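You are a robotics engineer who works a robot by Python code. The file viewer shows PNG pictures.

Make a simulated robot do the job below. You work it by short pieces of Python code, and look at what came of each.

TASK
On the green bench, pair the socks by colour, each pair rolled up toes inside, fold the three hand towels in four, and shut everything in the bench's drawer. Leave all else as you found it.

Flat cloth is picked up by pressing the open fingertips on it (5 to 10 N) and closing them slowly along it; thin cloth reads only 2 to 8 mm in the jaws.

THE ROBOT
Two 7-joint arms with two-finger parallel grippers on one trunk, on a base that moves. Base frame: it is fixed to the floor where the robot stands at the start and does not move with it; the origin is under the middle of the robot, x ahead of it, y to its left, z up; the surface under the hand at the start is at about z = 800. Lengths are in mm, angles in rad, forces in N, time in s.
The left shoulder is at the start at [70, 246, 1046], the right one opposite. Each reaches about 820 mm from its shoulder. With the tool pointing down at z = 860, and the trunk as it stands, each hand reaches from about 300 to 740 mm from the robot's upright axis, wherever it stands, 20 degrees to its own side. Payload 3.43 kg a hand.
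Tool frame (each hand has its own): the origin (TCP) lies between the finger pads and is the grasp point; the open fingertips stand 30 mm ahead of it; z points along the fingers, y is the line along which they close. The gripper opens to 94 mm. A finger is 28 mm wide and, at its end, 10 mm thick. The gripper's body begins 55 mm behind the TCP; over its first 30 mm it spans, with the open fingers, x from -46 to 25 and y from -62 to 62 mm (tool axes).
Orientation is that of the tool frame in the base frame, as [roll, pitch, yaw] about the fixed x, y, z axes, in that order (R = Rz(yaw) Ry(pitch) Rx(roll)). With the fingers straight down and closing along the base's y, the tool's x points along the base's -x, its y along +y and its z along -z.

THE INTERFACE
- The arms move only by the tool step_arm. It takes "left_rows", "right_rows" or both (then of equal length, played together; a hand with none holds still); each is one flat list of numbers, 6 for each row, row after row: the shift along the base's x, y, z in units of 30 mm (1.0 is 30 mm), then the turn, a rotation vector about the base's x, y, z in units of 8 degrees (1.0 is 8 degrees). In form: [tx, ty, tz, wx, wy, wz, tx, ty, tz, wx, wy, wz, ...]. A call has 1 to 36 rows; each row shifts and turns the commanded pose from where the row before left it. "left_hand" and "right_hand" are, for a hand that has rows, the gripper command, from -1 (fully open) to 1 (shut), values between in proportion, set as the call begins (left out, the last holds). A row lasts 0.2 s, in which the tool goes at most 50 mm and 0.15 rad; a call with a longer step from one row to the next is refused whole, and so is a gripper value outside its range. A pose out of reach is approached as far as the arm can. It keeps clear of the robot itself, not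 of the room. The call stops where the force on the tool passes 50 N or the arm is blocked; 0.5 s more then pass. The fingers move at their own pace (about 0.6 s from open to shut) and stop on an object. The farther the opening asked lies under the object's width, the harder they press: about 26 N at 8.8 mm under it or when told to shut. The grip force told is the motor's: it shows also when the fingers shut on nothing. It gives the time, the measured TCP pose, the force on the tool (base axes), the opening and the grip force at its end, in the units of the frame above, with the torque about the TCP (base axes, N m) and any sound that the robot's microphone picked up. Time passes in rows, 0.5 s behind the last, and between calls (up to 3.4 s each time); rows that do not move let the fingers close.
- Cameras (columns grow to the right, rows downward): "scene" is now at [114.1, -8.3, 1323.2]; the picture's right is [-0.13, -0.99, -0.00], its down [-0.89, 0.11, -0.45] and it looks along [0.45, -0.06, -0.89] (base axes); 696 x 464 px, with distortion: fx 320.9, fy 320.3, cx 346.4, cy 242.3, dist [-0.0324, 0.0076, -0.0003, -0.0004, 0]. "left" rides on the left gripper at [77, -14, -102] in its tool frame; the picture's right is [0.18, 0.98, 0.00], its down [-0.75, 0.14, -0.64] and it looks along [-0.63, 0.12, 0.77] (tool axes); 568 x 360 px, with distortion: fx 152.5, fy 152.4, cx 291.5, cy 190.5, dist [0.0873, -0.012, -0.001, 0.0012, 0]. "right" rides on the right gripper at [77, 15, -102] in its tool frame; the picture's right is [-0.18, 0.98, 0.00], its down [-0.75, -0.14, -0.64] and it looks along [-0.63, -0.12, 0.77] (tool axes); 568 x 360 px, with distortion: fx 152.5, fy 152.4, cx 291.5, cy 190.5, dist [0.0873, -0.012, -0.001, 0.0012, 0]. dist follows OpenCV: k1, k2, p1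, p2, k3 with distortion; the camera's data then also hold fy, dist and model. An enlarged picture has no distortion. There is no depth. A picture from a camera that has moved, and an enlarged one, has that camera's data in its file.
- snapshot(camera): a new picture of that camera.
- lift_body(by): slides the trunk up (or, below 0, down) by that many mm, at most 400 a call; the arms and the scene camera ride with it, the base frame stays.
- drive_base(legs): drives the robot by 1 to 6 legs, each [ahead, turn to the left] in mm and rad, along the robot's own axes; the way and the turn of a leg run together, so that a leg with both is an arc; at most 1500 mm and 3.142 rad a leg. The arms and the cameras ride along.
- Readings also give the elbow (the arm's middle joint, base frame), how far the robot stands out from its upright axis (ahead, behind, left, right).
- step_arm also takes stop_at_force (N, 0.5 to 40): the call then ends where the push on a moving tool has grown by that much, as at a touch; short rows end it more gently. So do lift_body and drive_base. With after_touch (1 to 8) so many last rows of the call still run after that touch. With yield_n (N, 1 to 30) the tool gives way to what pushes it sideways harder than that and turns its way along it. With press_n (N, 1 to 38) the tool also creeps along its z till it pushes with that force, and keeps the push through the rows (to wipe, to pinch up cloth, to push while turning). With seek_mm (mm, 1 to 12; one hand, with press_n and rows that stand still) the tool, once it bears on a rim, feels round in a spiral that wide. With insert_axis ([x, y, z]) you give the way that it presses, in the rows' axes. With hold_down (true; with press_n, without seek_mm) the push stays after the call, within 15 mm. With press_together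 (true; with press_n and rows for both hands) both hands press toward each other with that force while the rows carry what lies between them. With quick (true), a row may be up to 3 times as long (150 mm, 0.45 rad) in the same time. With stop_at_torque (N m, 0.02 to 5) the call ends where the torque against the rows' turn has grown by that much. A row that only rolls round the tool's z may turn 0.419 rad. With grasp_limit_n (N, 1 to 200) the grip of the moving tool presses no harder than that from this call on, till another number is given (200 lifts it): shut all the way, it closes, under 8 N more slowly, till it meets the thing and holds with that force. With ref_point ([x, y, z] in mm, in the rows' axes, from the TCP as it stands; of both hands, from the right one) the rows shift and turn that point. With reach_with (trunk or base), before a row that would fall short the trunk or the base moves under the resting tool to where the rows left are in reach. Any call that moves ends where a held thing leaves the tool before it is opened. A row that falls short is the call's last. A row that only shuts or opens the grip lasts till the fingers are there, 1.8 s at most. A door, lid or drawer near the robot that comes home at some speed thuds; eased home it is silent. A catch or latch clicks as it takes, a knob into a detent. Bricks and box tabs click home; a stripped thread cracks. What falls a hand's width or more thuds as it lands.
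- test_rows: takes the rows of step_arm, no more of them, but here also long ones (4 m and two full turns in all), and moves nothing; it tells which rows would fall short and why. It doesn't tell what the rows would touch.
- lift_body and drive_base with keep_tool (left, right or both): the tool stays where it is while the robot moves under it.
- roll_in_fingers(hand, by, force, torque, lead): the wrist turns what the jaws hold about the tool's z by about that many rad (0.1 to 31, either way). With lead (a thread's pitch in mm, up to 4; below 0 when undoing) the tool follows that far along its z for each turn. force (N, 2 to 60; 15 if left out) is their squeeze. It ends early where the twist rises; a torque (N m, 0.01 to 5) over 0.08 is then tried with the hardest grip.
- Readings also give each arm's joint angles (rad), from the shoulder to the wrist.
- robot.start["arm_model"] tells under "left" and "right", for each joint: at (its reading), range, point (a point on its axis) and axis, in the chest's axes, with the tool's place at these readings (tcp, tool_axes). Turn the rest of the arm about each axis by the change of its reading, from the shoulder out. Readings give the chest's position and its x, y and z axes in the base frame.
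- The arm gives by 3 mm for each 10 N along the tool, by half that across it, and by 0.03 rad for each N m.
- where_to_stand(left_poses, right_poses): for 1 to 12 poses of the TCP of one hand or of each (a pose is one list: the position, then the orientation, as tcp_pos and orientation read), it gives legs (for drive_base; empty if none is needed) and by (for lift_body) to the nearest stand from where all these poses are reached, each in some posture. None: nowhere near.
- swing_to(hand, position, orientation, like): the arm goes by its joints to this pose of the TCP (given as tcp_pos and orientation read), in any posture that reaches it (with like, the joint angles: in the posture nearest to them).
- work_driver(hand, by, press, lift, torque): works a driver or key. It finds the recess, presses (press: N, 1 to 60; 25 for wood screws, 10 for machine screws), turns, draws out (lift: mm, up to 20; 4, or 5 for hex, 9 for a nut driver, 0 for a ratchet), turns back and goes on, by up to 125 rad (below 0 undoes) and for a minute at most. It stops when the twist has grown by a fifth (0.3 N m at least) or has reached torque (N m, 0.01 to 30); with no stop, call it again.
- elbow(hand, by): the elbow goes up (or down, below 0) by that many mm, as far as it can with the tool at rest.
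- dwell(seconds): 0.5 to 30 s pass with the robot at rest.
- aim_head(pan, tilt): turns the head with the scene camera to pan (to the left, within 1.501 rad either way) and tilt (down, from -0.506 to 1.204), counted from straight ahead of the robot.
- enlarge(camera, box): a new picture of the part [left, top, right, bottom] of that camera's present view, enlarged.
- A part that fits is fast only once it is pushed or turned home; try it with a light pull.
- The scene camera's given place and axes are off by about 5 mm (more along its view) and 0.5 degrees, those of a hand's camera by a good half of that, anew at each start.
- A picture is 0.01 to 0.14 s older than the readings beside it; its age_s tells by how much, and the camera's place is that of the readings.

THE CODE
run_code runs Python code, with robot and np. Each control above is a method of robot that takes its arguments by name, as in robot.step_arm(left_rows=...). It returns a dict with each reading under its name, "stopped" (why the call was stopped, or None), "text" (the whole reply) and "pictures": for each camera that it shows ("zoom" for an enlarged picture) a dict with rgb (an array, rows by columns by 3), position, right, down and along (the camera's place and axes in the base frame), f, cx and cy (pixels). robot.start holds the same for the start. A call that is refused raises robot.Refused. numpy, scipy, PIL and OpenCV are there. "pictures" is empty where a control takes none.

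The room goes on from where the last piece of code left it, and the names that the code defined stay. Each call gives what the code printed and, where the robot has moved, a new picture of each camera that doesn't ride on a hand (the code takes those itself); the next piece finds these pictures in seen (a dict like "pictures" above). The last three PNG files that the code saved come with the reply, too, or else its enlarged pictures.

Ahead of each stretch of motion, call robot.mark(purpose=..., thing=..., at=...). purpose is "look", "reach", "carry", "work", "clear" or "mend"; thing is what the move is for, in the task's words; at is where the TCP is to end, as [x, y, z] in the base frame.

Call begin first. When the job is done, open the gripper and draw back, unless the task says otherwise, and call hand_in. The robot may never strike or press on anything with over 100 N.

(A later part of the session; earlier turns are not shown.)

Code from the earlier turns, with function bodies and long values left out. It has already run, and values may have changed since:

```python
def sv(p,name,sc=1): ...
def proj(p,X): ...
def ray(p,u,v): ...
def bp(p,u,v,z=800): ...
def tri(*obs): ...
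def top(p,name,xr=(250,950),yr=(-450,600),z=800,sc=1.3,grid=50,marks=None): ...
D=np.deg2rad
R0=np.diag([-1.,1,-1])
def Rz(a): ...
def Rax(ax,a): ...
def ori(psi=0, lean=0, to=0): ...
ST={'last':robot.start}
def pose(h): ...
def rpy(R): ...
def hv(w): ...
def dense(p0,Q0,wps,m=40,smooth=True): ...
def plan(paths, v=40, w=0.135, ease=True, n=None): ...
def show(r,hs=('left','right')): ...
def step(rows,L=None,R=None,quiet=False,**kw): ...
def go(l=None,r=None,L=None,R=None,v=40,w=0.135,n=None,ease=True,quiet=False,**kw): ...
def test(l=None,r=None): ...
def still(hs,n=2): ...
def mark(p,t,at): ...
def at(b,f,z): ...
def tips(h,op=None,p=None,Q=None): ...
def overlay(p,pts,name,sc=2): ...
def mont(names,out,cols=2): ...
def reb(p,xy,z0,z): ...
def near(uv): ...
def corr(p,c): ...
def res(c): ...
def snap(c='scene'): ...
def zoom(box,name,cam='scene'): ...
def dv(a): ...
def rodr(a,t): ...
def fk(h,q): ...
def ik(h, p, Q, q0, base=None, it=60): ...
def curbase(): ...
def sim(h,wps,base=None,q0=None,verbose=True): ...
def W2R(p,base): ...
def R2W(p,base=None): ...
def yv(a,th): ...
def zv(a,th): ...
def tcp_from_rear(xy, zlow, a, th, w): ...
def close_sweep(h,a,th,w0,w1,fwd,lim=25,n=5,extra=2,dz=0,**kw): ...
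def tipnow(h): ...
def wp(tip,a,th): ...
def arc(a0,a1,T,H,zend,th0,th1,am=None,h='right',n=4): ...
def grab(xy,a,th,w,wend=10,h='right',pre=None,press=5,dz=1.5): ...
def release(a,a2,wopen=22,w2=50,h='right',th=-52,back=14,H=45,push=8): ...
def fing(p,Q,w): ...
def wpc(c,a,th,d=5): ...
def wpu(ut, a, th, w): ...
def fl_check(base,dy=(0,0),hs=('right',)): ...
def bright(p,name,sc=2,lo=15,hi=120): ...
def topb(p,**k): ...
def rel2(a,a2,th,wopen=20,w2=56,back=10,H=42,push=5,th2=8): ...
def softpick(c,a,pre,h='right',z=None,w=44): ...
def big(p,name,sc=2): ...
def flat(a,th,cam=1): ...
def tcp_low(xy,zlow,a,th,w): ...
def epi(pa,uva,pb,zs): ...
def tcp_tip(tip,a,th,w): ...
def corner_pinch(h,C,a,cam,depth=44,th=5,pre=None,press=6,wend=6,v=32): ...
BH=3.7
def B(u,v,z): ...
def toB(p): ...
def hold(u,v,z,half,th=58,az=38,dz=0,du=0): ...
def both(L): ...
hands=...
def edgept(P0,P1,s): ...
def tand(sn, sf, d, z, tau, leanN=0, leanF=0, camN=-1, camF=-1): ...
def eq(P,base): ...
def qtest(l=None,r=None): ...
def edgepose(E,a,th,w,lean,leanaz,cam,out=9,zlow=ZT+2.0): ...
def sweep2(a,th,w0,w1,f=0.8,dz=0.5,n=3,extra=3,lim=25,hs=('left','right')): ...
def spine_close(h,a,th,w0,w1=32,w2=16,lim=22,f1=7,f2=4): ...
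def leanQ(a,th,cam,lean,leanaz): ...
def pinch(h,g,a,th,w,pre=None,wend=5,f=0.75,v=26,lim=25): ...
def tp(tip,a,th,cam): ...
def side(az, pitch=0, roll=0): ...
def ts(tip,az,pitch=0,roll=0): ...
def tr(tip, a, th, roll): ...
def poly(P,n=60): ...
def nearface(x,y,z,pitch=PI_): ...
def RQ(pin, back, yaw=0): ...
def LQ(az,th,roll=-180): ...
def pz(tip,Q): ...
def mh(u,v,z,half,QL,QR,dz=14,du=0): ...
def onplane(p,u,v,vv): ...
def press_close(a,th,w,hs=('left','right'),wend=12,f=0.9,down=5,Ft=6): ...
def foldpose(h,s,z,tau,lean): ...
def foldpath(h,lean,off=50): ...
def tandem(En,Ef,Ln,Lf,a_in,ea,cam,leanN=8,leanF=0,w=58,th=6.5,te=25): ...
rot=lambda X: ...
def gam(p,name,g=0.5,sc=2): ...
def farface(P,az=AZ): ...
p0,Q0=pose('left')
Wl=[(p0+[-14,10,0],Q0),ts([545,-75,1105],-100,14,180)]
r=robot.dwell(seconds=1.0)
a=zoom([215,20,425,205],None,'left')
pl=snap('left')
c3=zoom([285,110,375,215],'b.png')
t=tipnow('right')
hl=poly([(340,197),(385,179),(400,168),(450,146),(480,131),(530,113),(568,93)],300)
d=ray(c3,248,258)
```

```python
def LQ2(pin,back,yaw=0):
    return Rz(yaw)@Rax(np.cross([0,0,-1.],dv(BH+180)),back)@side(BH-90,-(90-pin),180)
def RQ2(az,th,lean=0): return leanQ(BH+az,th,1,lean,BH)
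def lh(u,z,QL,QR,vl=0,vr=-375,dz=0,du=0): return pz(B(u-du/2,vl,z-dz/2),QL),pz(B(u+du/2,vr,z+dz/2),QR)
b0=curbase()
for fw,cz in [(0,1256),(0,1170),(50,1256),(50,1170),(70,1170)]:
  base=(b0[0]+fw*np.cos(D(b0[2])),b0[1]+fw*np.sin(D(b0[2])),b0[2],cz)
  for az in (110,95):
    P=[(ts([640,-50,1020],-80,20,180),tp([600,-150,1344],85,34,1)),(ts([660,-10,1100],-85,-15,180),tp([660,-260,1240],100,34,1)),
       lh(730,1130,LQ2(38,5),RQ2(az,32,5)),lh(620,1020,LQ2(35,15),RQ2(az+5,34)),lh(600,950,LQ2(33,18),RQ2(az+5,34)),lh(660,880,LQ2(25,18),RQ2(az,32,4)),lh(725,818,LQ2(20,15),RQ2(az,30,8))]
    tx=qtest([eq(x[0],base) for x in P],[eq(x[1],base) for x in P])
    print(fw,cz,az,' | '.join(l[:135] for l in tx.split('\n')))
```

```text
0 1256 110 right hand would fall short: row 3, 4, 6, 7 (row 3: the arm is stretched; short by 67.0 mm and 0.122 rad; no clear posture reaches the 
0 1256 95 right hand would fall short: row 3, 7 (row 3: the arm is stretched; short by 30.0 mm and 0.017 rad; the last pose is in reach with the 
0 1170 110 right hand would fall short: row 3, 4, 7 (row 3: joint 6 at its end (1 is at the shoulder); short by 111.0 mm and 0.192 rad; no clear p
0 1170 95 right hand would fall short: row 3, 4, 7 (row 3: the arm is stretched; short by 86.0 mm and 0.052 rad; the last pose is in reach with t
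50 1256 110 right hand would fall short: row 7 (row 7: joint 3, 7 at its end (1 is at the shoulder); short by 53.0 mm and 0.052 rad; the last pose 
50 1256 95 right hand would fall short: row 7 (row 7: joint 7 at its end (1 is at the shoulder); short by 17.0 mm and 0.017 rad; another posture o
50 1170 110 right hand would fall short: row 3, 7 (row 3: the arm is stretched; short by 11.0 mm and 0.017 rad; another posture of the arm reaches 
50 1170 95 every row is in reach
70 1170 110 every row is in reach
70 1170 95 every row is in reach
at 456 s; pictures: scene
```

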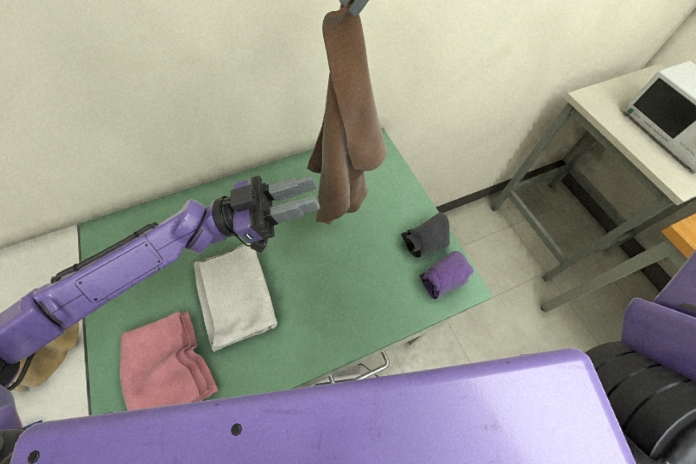

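```python
for hd,fw,cz in [(3.7,0,1256),(3.7,0,1170),(3.7,35,1256),(3.7,35,1200),(3.7,35,1170),(-3,35,1170)]:
  base=(b0[0]+fw,b0[1],hd,cz)
  for az in (112,100):
    P=[(ts([640,-50,1020],-80,20,180),tp([600,-150,1344],85,34,1)),(ts([660,-10,1100],-85,-15,180),tp([660,-260,1240],100,34,1)),
       lh(725,1130,LQ2(38,0),RQ2(az,32,5)),lh(620,1020,LQ2(35,10),RQ2(az+5,34)),lh(600,950,LQ2(33,12),RQ2(az+5,34)),lh(660,880,LQ2(30,10),RQ2(az,32,4)),lh(720,818,LQ2(28,6),RQ2(az,30,8))]
    tx=qtest([eq(x[0],base) for x in P],[eq(x[1],base) for x in P])
    print(hd,fw,cz,az,' | '.join(l[:120] for l in tx.split('\n')))
```

```text
3.7 0 1256 112 right hand would fall short: row 7 (row 7: joint 3, 7 at its end (1 is at the shoulder); short by 54.0 mm and 0.07 rad; 
3.7 0 1256 100 right hand would fall short: row 7 (row 7: joint 3, 7 at its end (1 is at the shoulder); short by 23.0 mm and 0.017 rad;
3.7 0 1170 112 every row is in reach
3.7 0 1170 100 every row is in reach
3.7 35 1256 112 right hand would fall short: row 7 (row 7: joint 3, 7 at its end (1 is at the shoulder); short by 36.0 mm and 0.035 rad;
3.7 35 1256 100 every row is in reach
3.7 35 1200 112 every row is in reach
3.7 35 1200 100 every row is in reach
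3.7 35 1170 112 every row is in reach
3.7 35 1170 100 every row is in reach
-3 35 1170 112 every row is in reach
-3 35 1170 100 every row is in reach
at 456 s; pictures: scene
```

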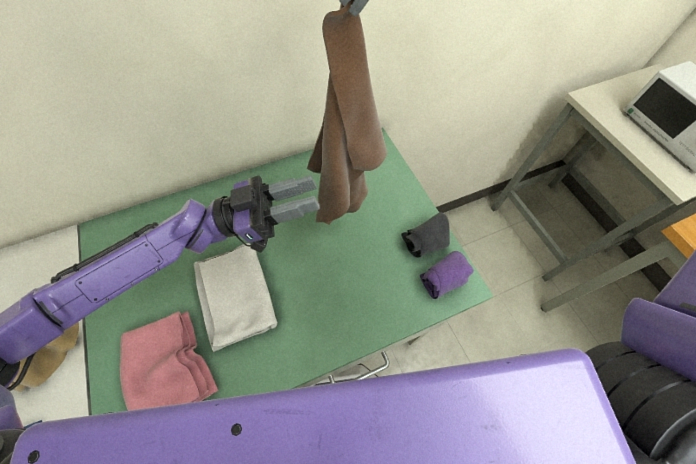

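```python
t=tipnow('right'); Dp=t+Rz(30)@(np.array([683,-90,998.])-t); print(Dp)
AZ=-84;PI_=18
G0=ts(Dp+[0,0,12]-55*side(AZ,PI_)[:,2],AZ,PI_,180)
Wl=[ts([560,-25,1085],-96,12,180),ts([605,5,1035],-90,14,180),G0]
Wr=[tp(t,48+30*f,34,1) for f in (0.15,0.6,1)]
tx=qtest(Wl,Wr); print(tx)
if tx.startswith('every'):
    mark('reach','brown towel',Dp)
    r=go(l=Wl,r=Wr,L=44,v=24,w=0.07)
    a=zoom([205,40,385,205],None,'left'); gam(a,'a.png',0.7); c3=zoom([255,110,385,250],'b.png')
```

```text
[641.78292999 -56.63244038 998.        ]
every row is in reach
t=458.9 stop=None
 l p=[633.2, 23.6, 983.8] o=[0.012, 1.253, -1.454] F=[2.5, -0.2, -6.1] op=44.1 g=0.1 q=[0.459, 0.812, 2.1, 1.51, 0.405, -1.087, -2.112]
 r p=[596.4, -166.3, 1370.0] o=[-2.548, 0.005, -0.215] F=[-3.3, -6.9, -5.1] op=2.9 g=25.8 q=[2.07, 0.67, 1.665, 1.438, -0.243, -1.864, -1.597]
  > left joints allow a turn about the tool's z of: [1.222, -5.411] | right joints allow a turn about the tool's z of: [5.411, -2.094]
at 459 s; pictures: scene, a.png, b.png
```

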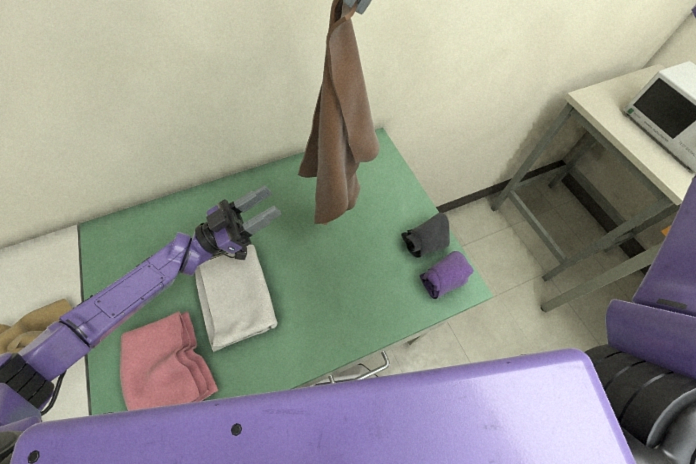

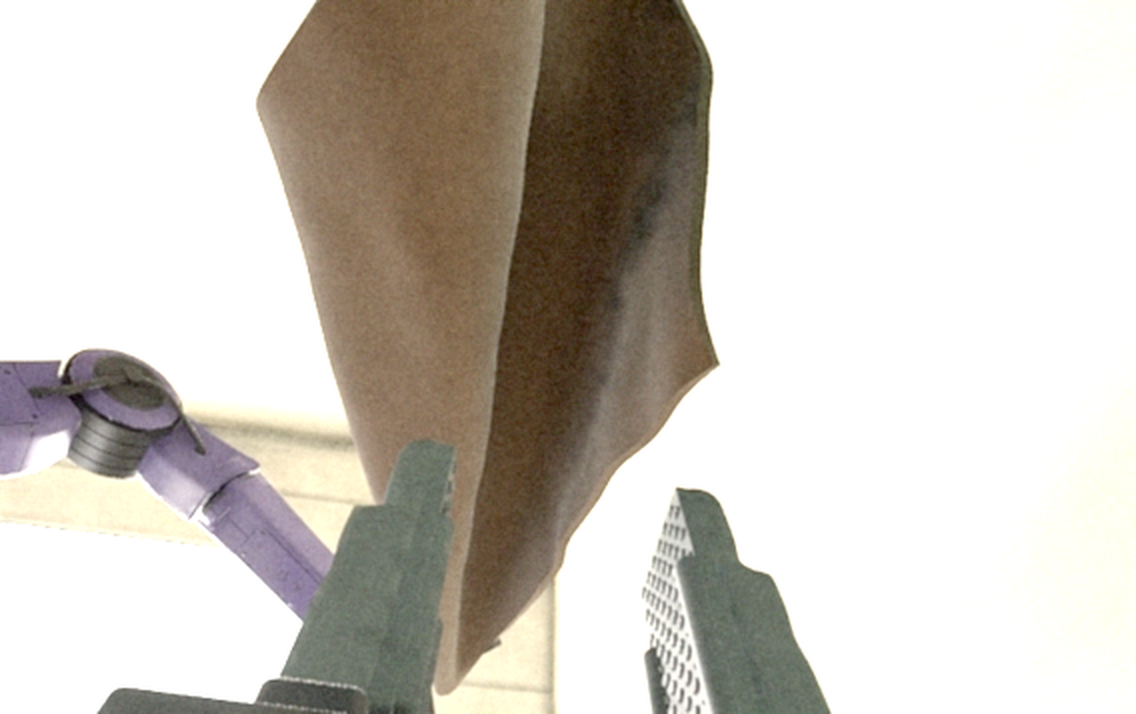

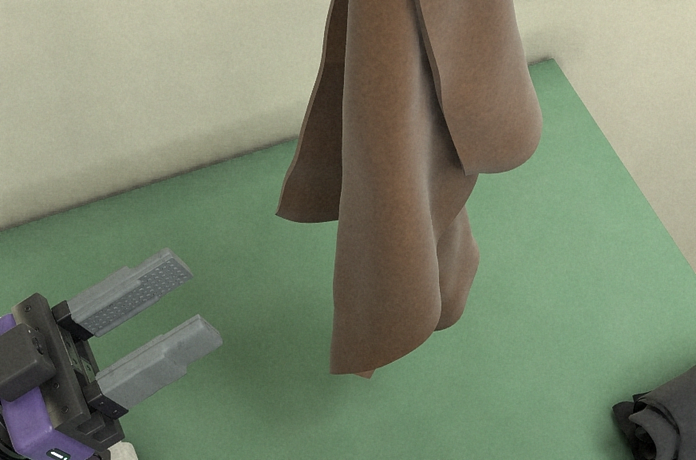

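```python
Dp,er=tri((c3,276,213),(a,358.5,182)); print(Dp,er,np.linalg.norm(Dp-t))
h1=poly([(358.5,182),(342,197),(325,220),(305,237),(283,270)],200); h2=poly([(358.5,182),(352,165),(349,130),(352,80),(355,35),(340,0)],200)
for uv in [(285,190),(296,150),(308,100)]:
    best=min((tri((c3,*uv),(a,*q)) for q in h1),key=lambda x:x[1][0]); print('hem1',best[0].round(),np.round(best[1],1))
for uv in [(295,220),(315,222),(337,219)]:
    best=min((tri((c3,*uv),(a,*q)) for q in h2),key=lambda x:x[1][0]); print('hem2',best[0].round(),np.round(best[1],1))
```

```text
[682.94966259 -68.03856287 989.51906802] [1.2659562504030466, 1.2659562504030901] 374.029268322581
hem1 [ 682.  -77. 1008.] [0. 0.]
hem1 [ 670.  -86. 1053.] [0. 0.]
hem1 [ 666.  -96. 1093.] [0. 0.]
hem2 [678. -80. 982.] [0.1 0.1]
hem2 [677. -92. 976.] [0. 0.]
hem2 [ 679. -108.  971.] [0. 0.]
at 459 s; pictures: none, as the robot has not moved
```

```python
AZ=-95;PI_=20
G=ts([679,-91,999],AZ,PI_,180)
Wl=[(G[0]-48*G[1][:,2],G[1]),G]
tx=qtest(Wl); print(tx)
if tx.startswith('every'):
    mark('reach','brown towel',G[0])
    r=go(l=Wl,v=20)
    a=zoom([235,90,355,205],None,'left'); gam(a,'a.png',0.7)
```

```text
every row is in reach
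t=461.3 stop=None
 l p=[681.6, -62.7, 988.3] o=[-0.014, 1.222, -1.669] F=[2.9, -0.3, -6.8] op=44.1 g=0.1 q=[0.745, 0.445, 1.974, 1.018, 0.372, -1.347, -1.829]
  > left joints allow a turn about the tool's z of: [1.396, -5.061]
at 462 s; pictures: scene, a.png
```

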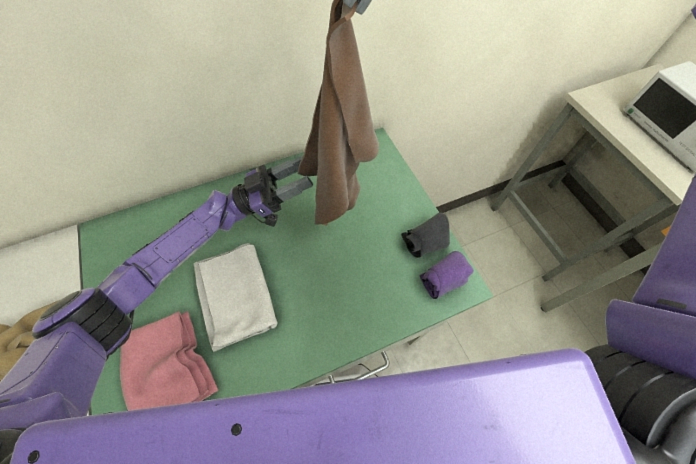

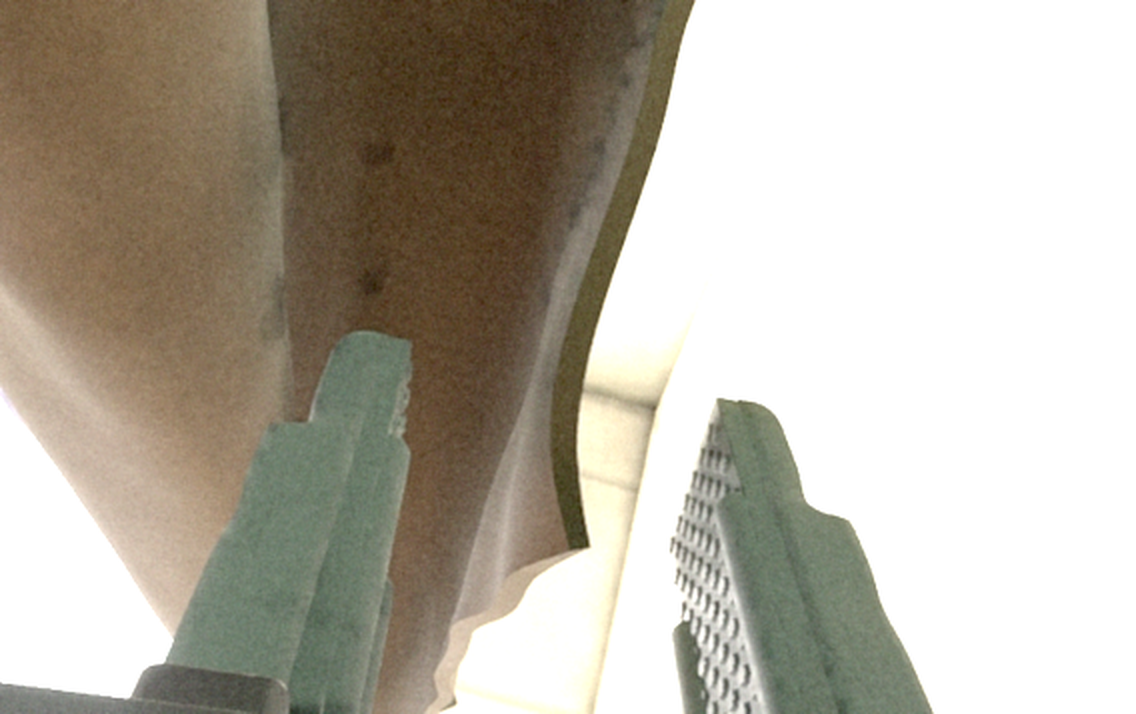

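```python
r=step(still(('left',),2),L=0,grasp_limit_n=25)
if 2<r['left_opening']<5:
    mark('work','brown towel',B(715,-375,1160))
    r=robot.drive_base(legs=[[0,D(BH-curbase()[2])]]); ST['last']=r; print(curbase(),tipnow('left'),tipnow('right'))
    Hh=lh(715,1236,LQ2(38,0),RQ2(108,32,5),vl=-2,vr=-372)
    Wl=[ts([700,62,1085],-84,-8,180),ts([712,58,1180],-86,-35,180),Hh[0]]
    Wr=[tp([610,-110,1335],98,34,1),tp([695,-240,1285],106,33,1),Hh[1]]
    print([np.linalg.norm(a_[0]+30*a_[1][:,2]-b_[0]-30*b_[1][:,2]).round() for a_,b_ in zip(Wl,Wr)])
    print(qtest(Wl,Wr))
```

```text
t=462.3 stop=None
 l p=[681.9, -62.6, 988.0] o=[-0.016, 1.223, -1.67] F=[2.4, 0.0, -6.5] op=2.9 g=26.1 q=[0.745, 0.445, 1.974, 1.018, 0.372, -1.347, -1.829]
  > left joints allow a turn about the tool's z of: [1.396, -5.061]
(128.3, 23.3, np.float64(3.20856365273261), 1256.4) [689.78124018  59.78614912 998.35169349] [ 629.10364667  -17.94886335 1344.5322156 ]
[np.float64(317.0), np.float64(316.0), np.float64(370.0)]
every row is in reach
at 465 s; pictures: scene
```

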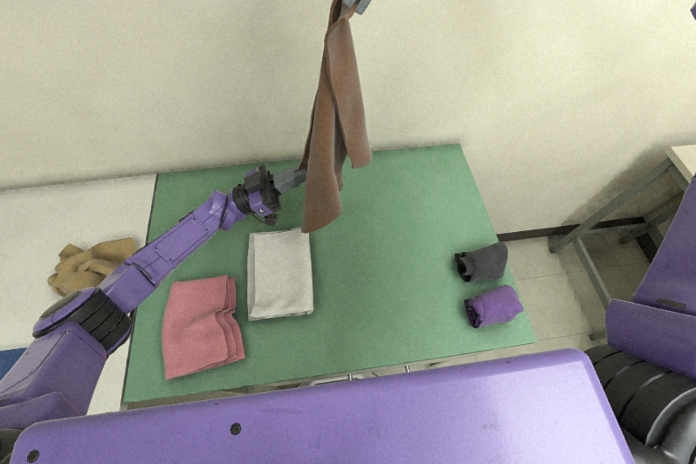

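```python
Wr=[tp([660,-105,1335],100,34,1),tp([710,-235,1285],107,33,1),Hh[1]]
r=go(l=Wl,r=Wr,v=30)
r=robot.lift_body(by=-86); ST['last']=r; show(r)
p=snap('scene'); big(p,'s.png',2); hands()
```

```text
t=471.7 stop=None
 l p=[712.8, 75.5, 1259.6] o=[3.138, 0.663, 1.637] F=[0.7, -1.1, -2.9] op=2.9 g=26.7 q=[2.033, 0.422, 1.288, 1.204, -0.239, -1.426, -0.492]
 r p=[741.0, -327.7, 1261.9] o=[-2.607, -0.082, 0.382] F=[-1.2, -7.0, -4.7] op=2.9 g=25.8 q=[1.866, 0.728, 1.597, 0.62, 0.031, -2.628, -2.306]
  > left joints allow a turn about the tool's z of: [3.142, -4.014] | right joints allow a turn about the tool's z of: [5.934, -0.873]
t=473.6 stop=None
 l p=[711.5, 75.1, 1174.3] o=[3.138, 0.665, 1.637] F=[1.4, -0.5, -2.5] op=2.9 g=26.1 q=[2.028, 0.428, 1.297, 1.211, -0.25, -1.424, -0.487]
 r p=[740.7, -327.8, 1176.4] o=[-2.607, -0.082, 0.38] F=[-1.0, -7.0, -4.9] op=2.9 g=25.6 q=[1.871, 0.73, 1.574, 0.625, 0.033, -2.611, -2.321]
at 476 s; pictures: scene, s.png, h.png
```

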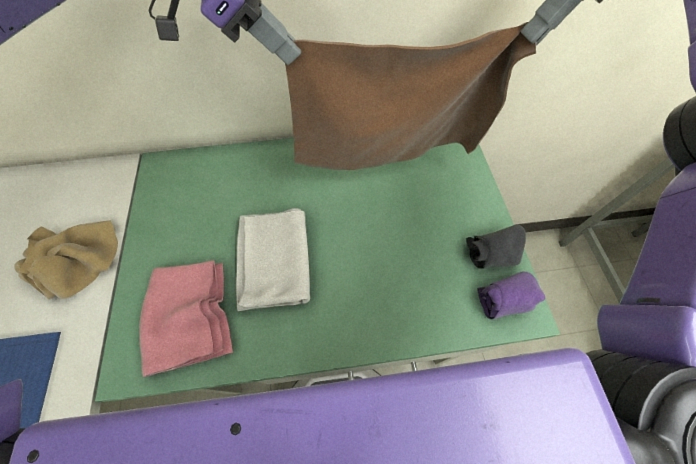

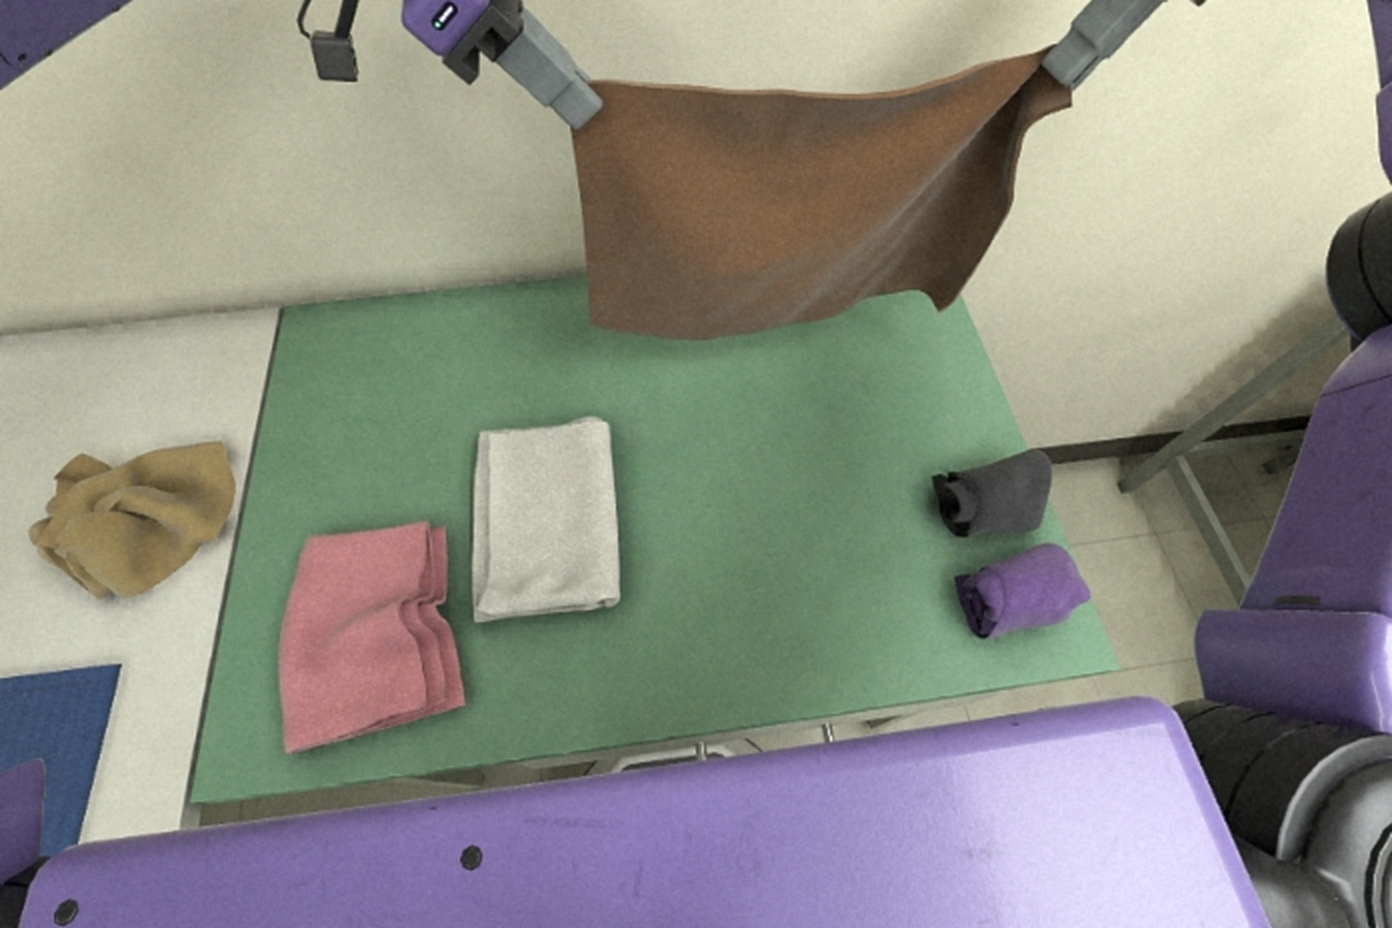

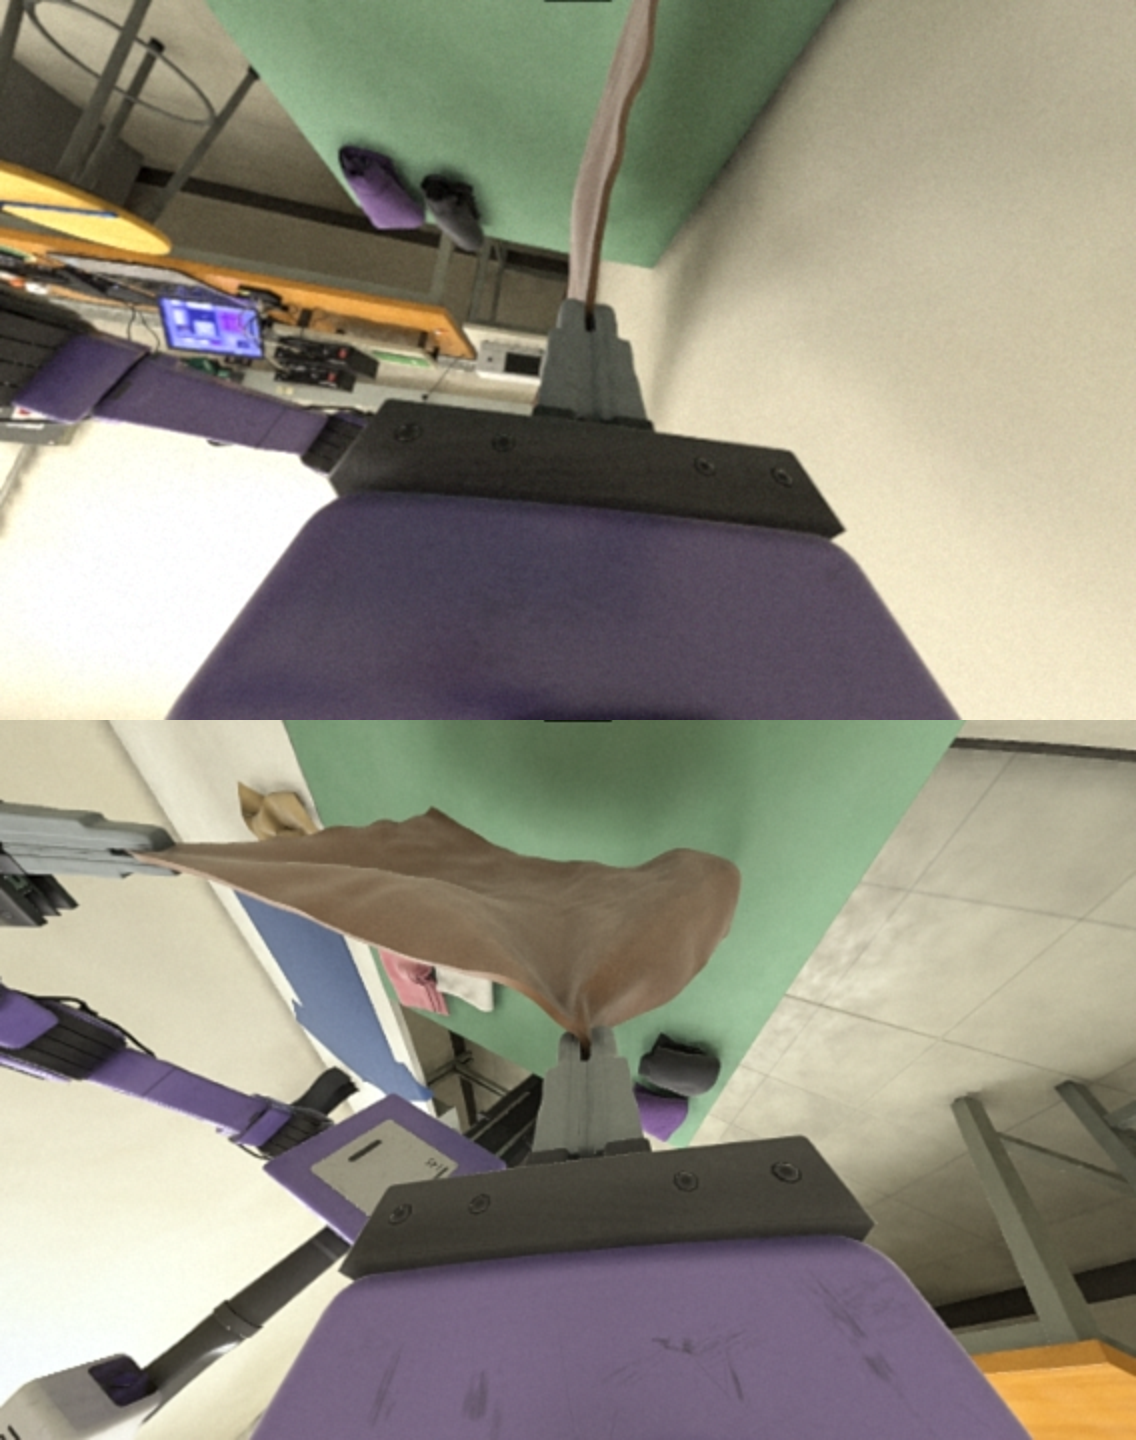

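```python
p=snap('scene'); pr=snap('right')
X,er=tri((p,295,161.5),(pr,216.5,43.5)); print('C',toB(X).round(),er)
X,er=tri((p,459,145),(pr,360,70)); print('bulge',toB(X).round(),er)
for z in (870,885,900): print('B',toB(bp(p,470,155,z)).round())
print(toB(tipnow('left')),toB(tipnow('right')))
for az,th,ln in [(140,32,12),(150,25,14),(135,36,8),(128,36,8)]:
    P=[lh(715,1130,LQ2(38,0),RQ2(az,th,ln),vl=4,vr=-378),lh(690,1070,LQ2(38,0),RQ2(az,th,ln),vl=4,vr=-378),lh(600,1010,LQ2(35,10),RQ2(az-3,th,ln-6),vl=4,vr=-378),lh(585,950,LQ2(33,12),RQ2(az-6,th,ln-6),vl=4,vr=-378),lh(660,880,LQ2(30,10),RQ2(120,32,4),vl=4,vr=-378),lh(715,818,LQ2(28,6),RQ2(112,30,8),vl=4,vr=-378)]
    print(az,th,ln,qtest(**both(P))[:200])
c=zoom([480,0,560,80],'a.png')
```

```text
C [749.  28. 876.] [2.1497854766916777, 2.1497854766916666]
bulge [ 762. -355.  872.] [7.776893326268778, 7.7768933262688495]
B [ 725. -378.  870.]
B [ 712. -368.  885.]
B [ 699. -359.  900.]
[ 714.162307     -2.45563215 1150.6926488 ] [ 714.4319733  -372.70214735 1150.67245182]
140 32 12 every row is in reach
150 25 14 every row is in reach
135 36 8 right hand would fall short: row 1 (row 1: joint 6 at its end (1 is at the shoulder); short by 12.0 mm and 0.262 rad; another posture of the arm reaches the last pose; with reach_with the robot looks 
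128 36 8 right hand would fall short: row 1 (row 1: joint 6 at its end (1 is at the shoulder); short by 8.0 mm and 0.122 rad; another posture of the arm reaches the last pose; with reach_with the robot looks f
at 476 s; pictures: scene, a.png
```

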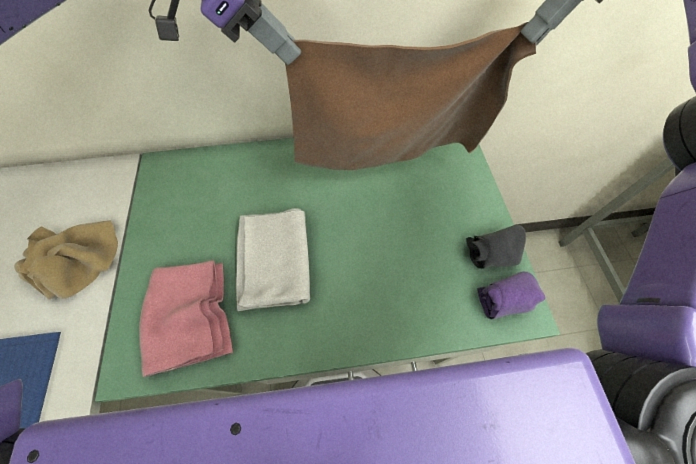

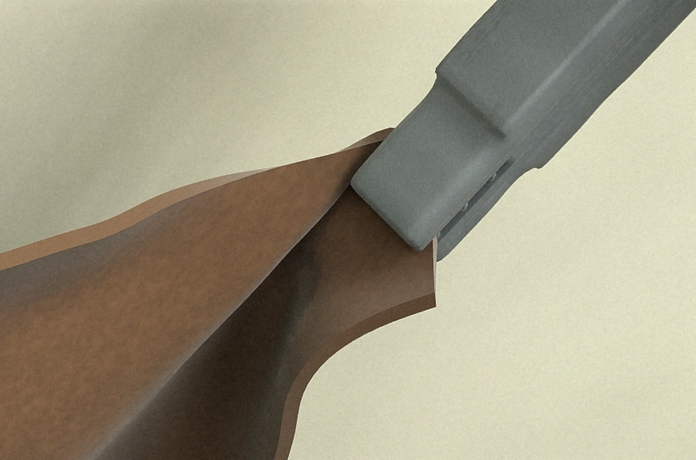

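```python
P0=lh(712,1105,LQ2(38,0),RQ2(150,24,16),vl=-2,vr=-385)
tx=qtest(**both([P0])); print(tx)
if tx.startswith('every'):
    r=go(**both([P0]),v=18,w=0.12)
    p=snap('scene'); big(p,'s.png',2); hands()
```

```text
every row is in reach
t=478.0 stop=None
 l p=[710.5, 75.0, 1127.8] o=[3.14, 0.665, 1.63] F=[1.2, -0.4, -2.3] op=2.9 g=26.1 q=[1.974, 0.457, 1.262, 1.285, -0.309, -1.318, -0.555]
 r p=[739.4, -331.4, 1134.3] o=[-2.969, -0.14, 1.129] F=[-0.1, -5.7, -3.7] op=2.9 g=26.1 q=[1.735, 0.805, 1.784, 0.929, -0.417, -2.562, -2.993]
  > left joints allow a turn about the tool's z of: [2.967, -4.189] | right joints allow a turn about the tool's z of: [6.283, -0.175]
at 479 s; pictures: scene, s.png, h.png
```

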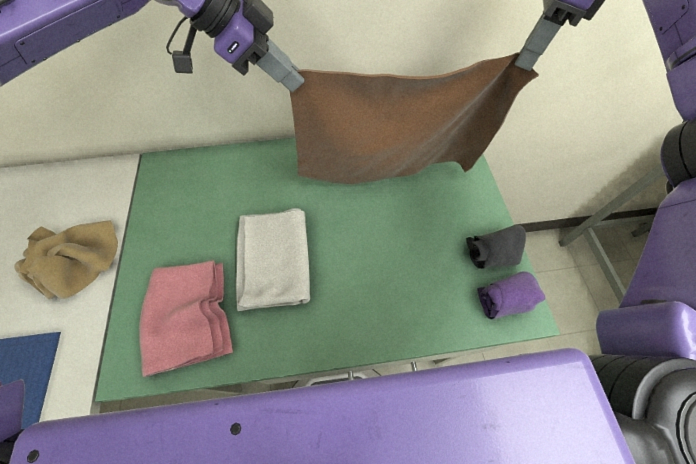

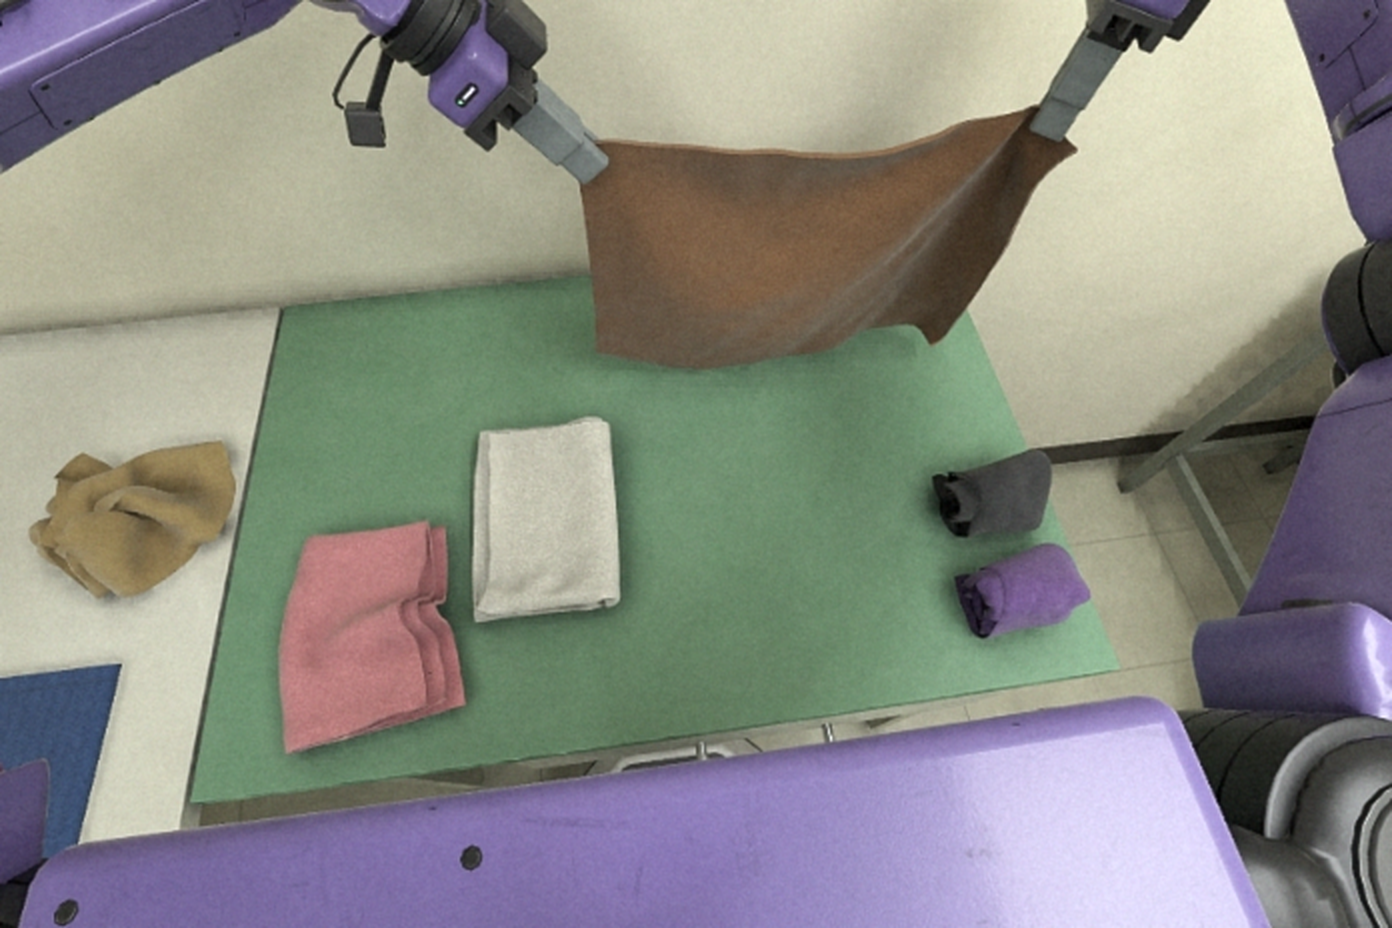

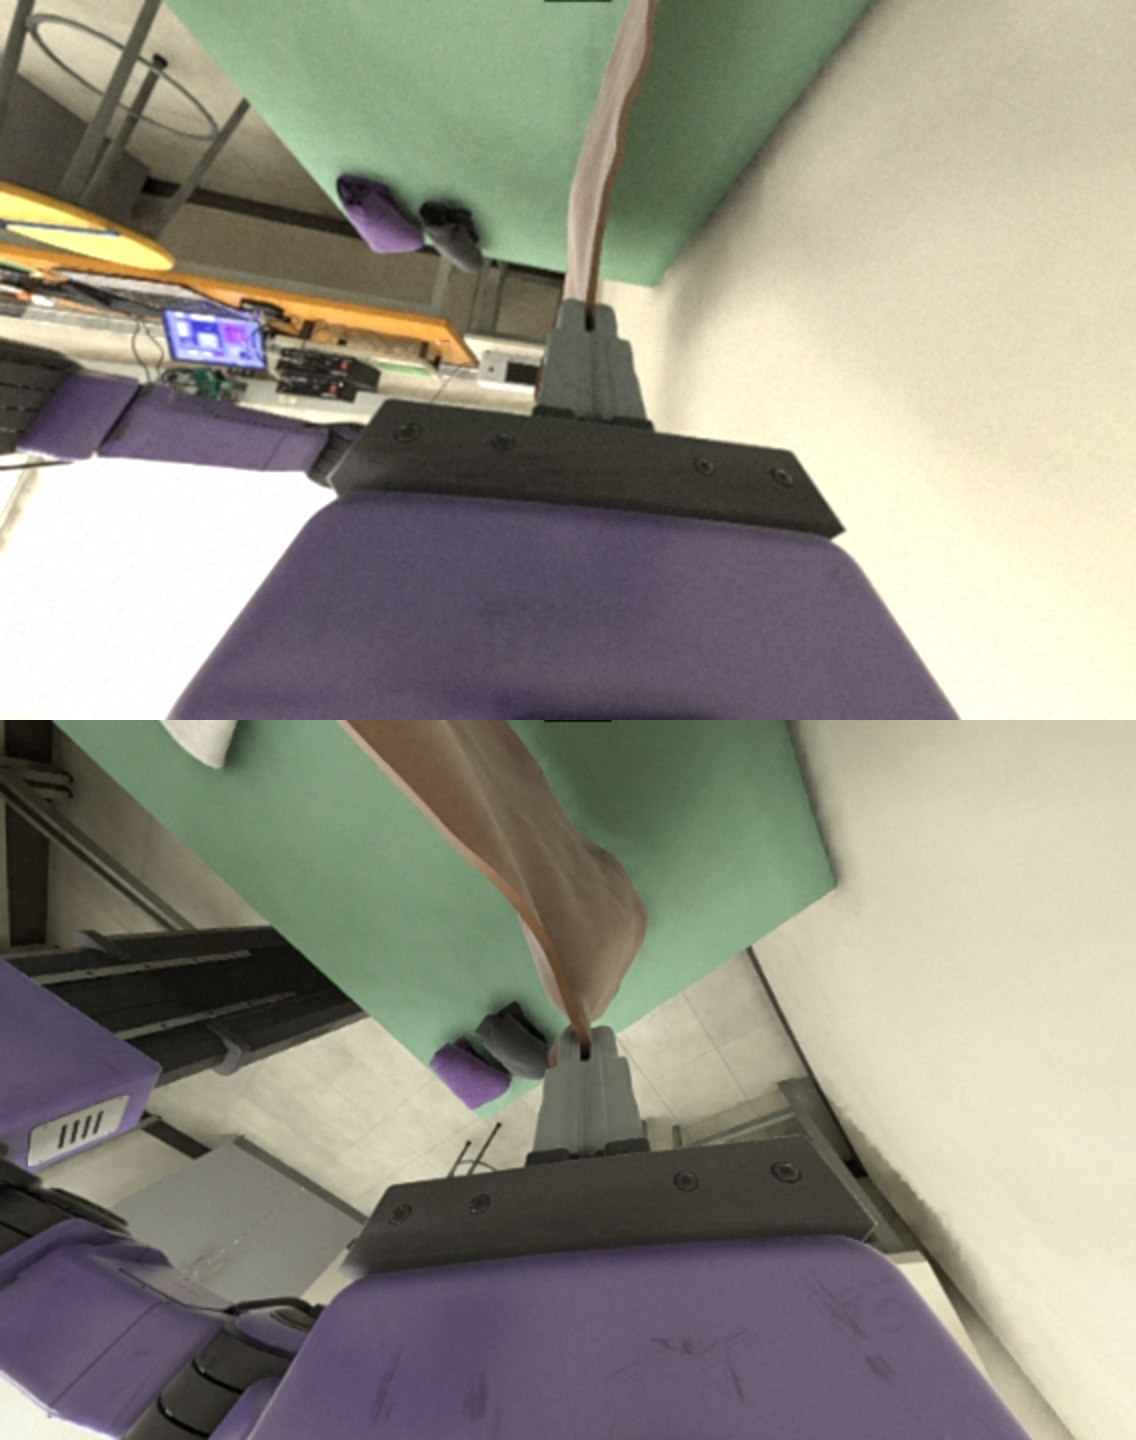

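```python
P0=lh(712,1103,LQ2(38,0),RQ2(148,24,16),vl=2,vr=-390)
r=go(**both([P0]),n=2)
p=snap('scene'); big(p,'s.png',2)
```

```text
t=479.5 stop=None
 l p=[709.5, 79.9, 1126.9] o=[-3.133, 0.663, 1.637] F=[1.1, -1.3, -2.8] op=2.9 g=25.8 q=[1.974, 0.468, 1.258, 1.288, -0.3, -1.326, -0.553]
 r p=[738.2, -336.0, 1131.5] o=[-2.96, -0.147, 1.098] F=[-0.5, -5.0, -3.6] op=2.9 g=26.3 q=[1.73, 0.82, 1.784, 0.934, -0.422, -2.543, -2.986]
  > left joints allow a turn about the tool's z of: [2.967, -4.189] | right joints allow a turn about the tool's z of: [6.283, -0.175]
at 480 s; pictures: scene, s.png
```

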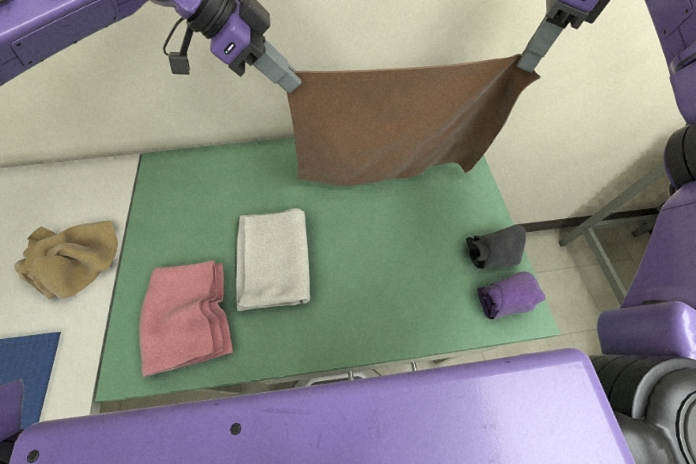

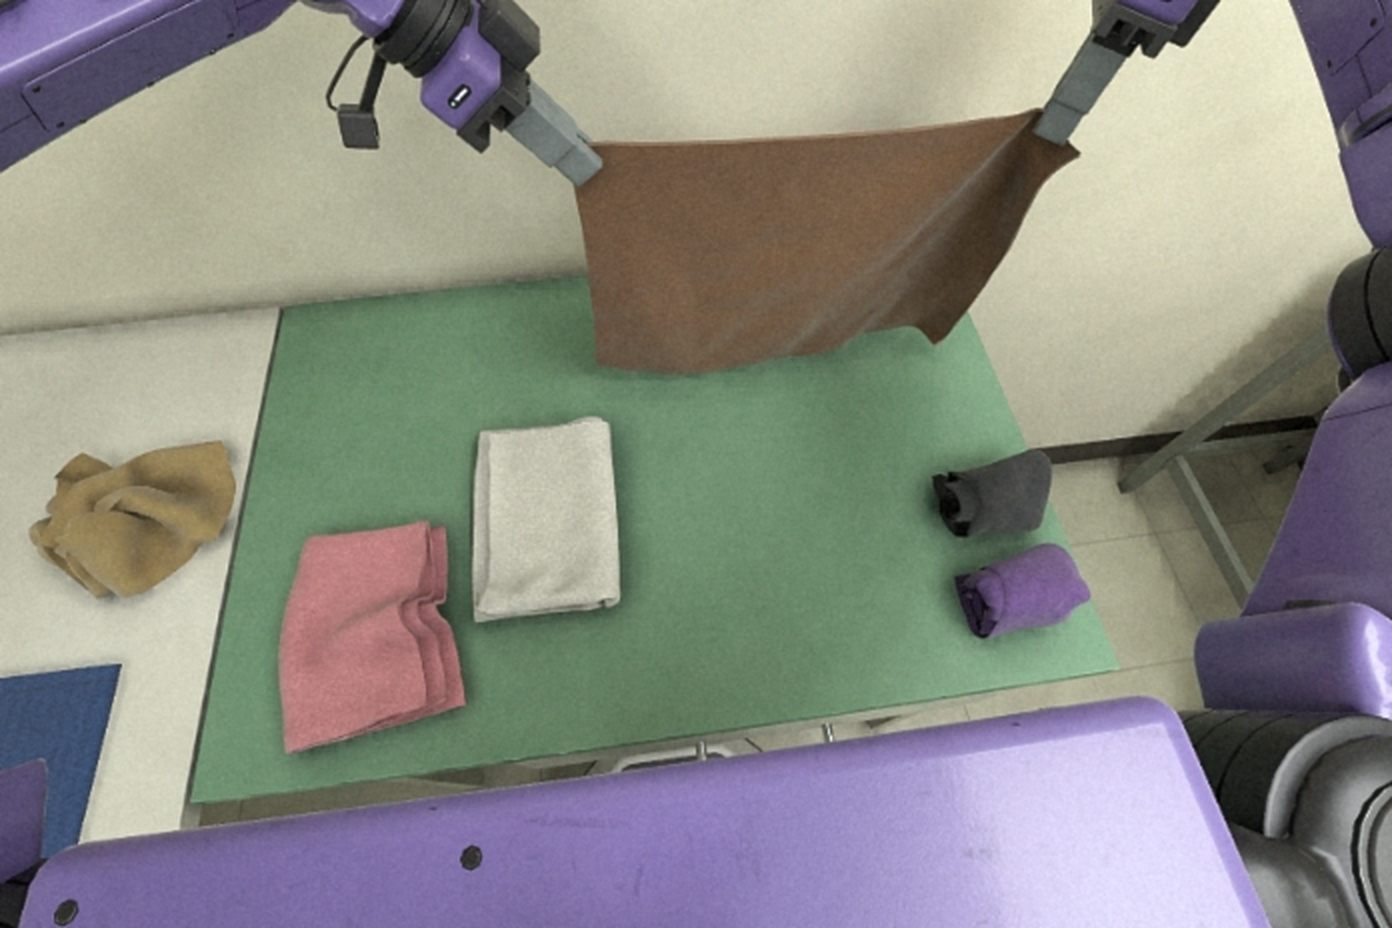

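```python
def RQ3(cam_az,beta,back=0):
    Q=Rz(BH+cam_az+180)@R0
    Q=Rax(np.cross([0,0,-1.],dv(BH+cam_az+180)),beta)@Q
    return Rax(np.cross([0,0,-1.],dv(BH+180)),back)@Q
Qn=pose('right')[1]; print(Qn.round(2)); print(RQ3(58,-10,8).round(2))
for ca,be,bk in [(65,12,0),(58,14,0),(58,14,-8),(50,16,-5),(70,14,-8)]:
    Q=RQ3(ca,be,bk)
    P=[lh(712,1100,LQ2(38,0),Q,vl=2,vr=-390),lh(660,1040,LQ2(38,5),Q,vl=2,vr=-390),lh(590,1000,LQ2(35,10),Q,vl=2,vr=-390),lh(585,950,LQ2(33,12),Q,vl=2,vr=-390),lh(660,880,LQ2(30,10),Q,vl=2,vr=-390),lh(715,818,LQ2(28,6),Q,vl=2,vr=-390)]
    print(ca,be,bk,qtest(**both(P))[:230])
```

```text
[[ 0.45  0.89 -0.1 ]
 [ 0.88 -0.42  0.21]
 [ 0.15 -0.18 -0.97]]
[[ 0.49  0.87 -0.06]
 [ 0.87 -0.47  0.14]
 [ 0.1  -0.12 -0.99]]
65 12 0 right hand would fall short: row 6 (row 6: joint 3, 7 at its end (1 is at the shoulder); short by 63.0 mm and 0.0 rad; another posture of the arm reaches the last pose; with reach_with the robot looks for a place from which the ro
58 14 0 right hand would fall short: row 6 (row 6: joint 3, 7 at its end (1 is at the shoulder); short by 32.0 mm and 0.0 rad; another posture of the arm reaches the last pose; with reach_with the robot looks for a place from which the ro
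58 14 -8 right hand would fall short: row 6 (row 6: joint 3, 7 at its end (1 is at the shoulder); short by 42.0 mm and 0.0 rad; another posture of the arm reaches the last pose; with reach_with the robot looks for a place from which the ro
50 16 -5 every row is in reach
70 14 -8 right hand would fall short: row 5, 6 (row 5: joint 3, 7 at its end (1 is at the shoulder); short by 22.0 mm and 0.0 rad; another posture of the arm reaches the last pose; with reach_with the robot looks for a place from which the
at 481 s; pictures: scene
```

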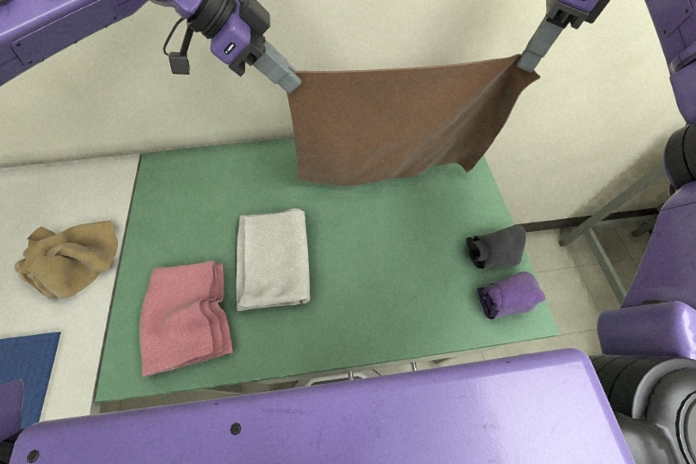

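```python
P0=lh(712,1101,LQ2(38,0),RQ3(66,18,0),vl=2,vr=-393,dz=4)
tx=qtest(**both([P0])); print(tx)
if tx.startswith('every'):
    r=go(**both([P0]),w=0.12)
    p=snap('scene'); big(p,'s.png',2); hands()
```

```text
every row is in reach
t=483.2 stop=None
 l p=[709.2, 79.1, 1122.8] o=[3.142, 0.656, 1.641] F=[1.1, -0.2, -2.8] op=2.9 g=25.9 q=[1.979, 0.469, 1.25, 1.304, -0.319, -1.304, -0.55]
 r p=[739.3, -325.5, 1131.7] o=[3.138, 0.316, 1.215] F=[0.3, -5.2, -2.8] op=2.9 g=26.3 q=[1.817, 0.723, 1.588, 1.072, -0.56, -2.74, -2.84]
  > left joints allow a turn about the tool's z of: [2.967, -4.189] | right joints allow a turn about the tool's z of: [6.283, -0.175]
at 484 s; pictures: scene, s.png, h.png
```

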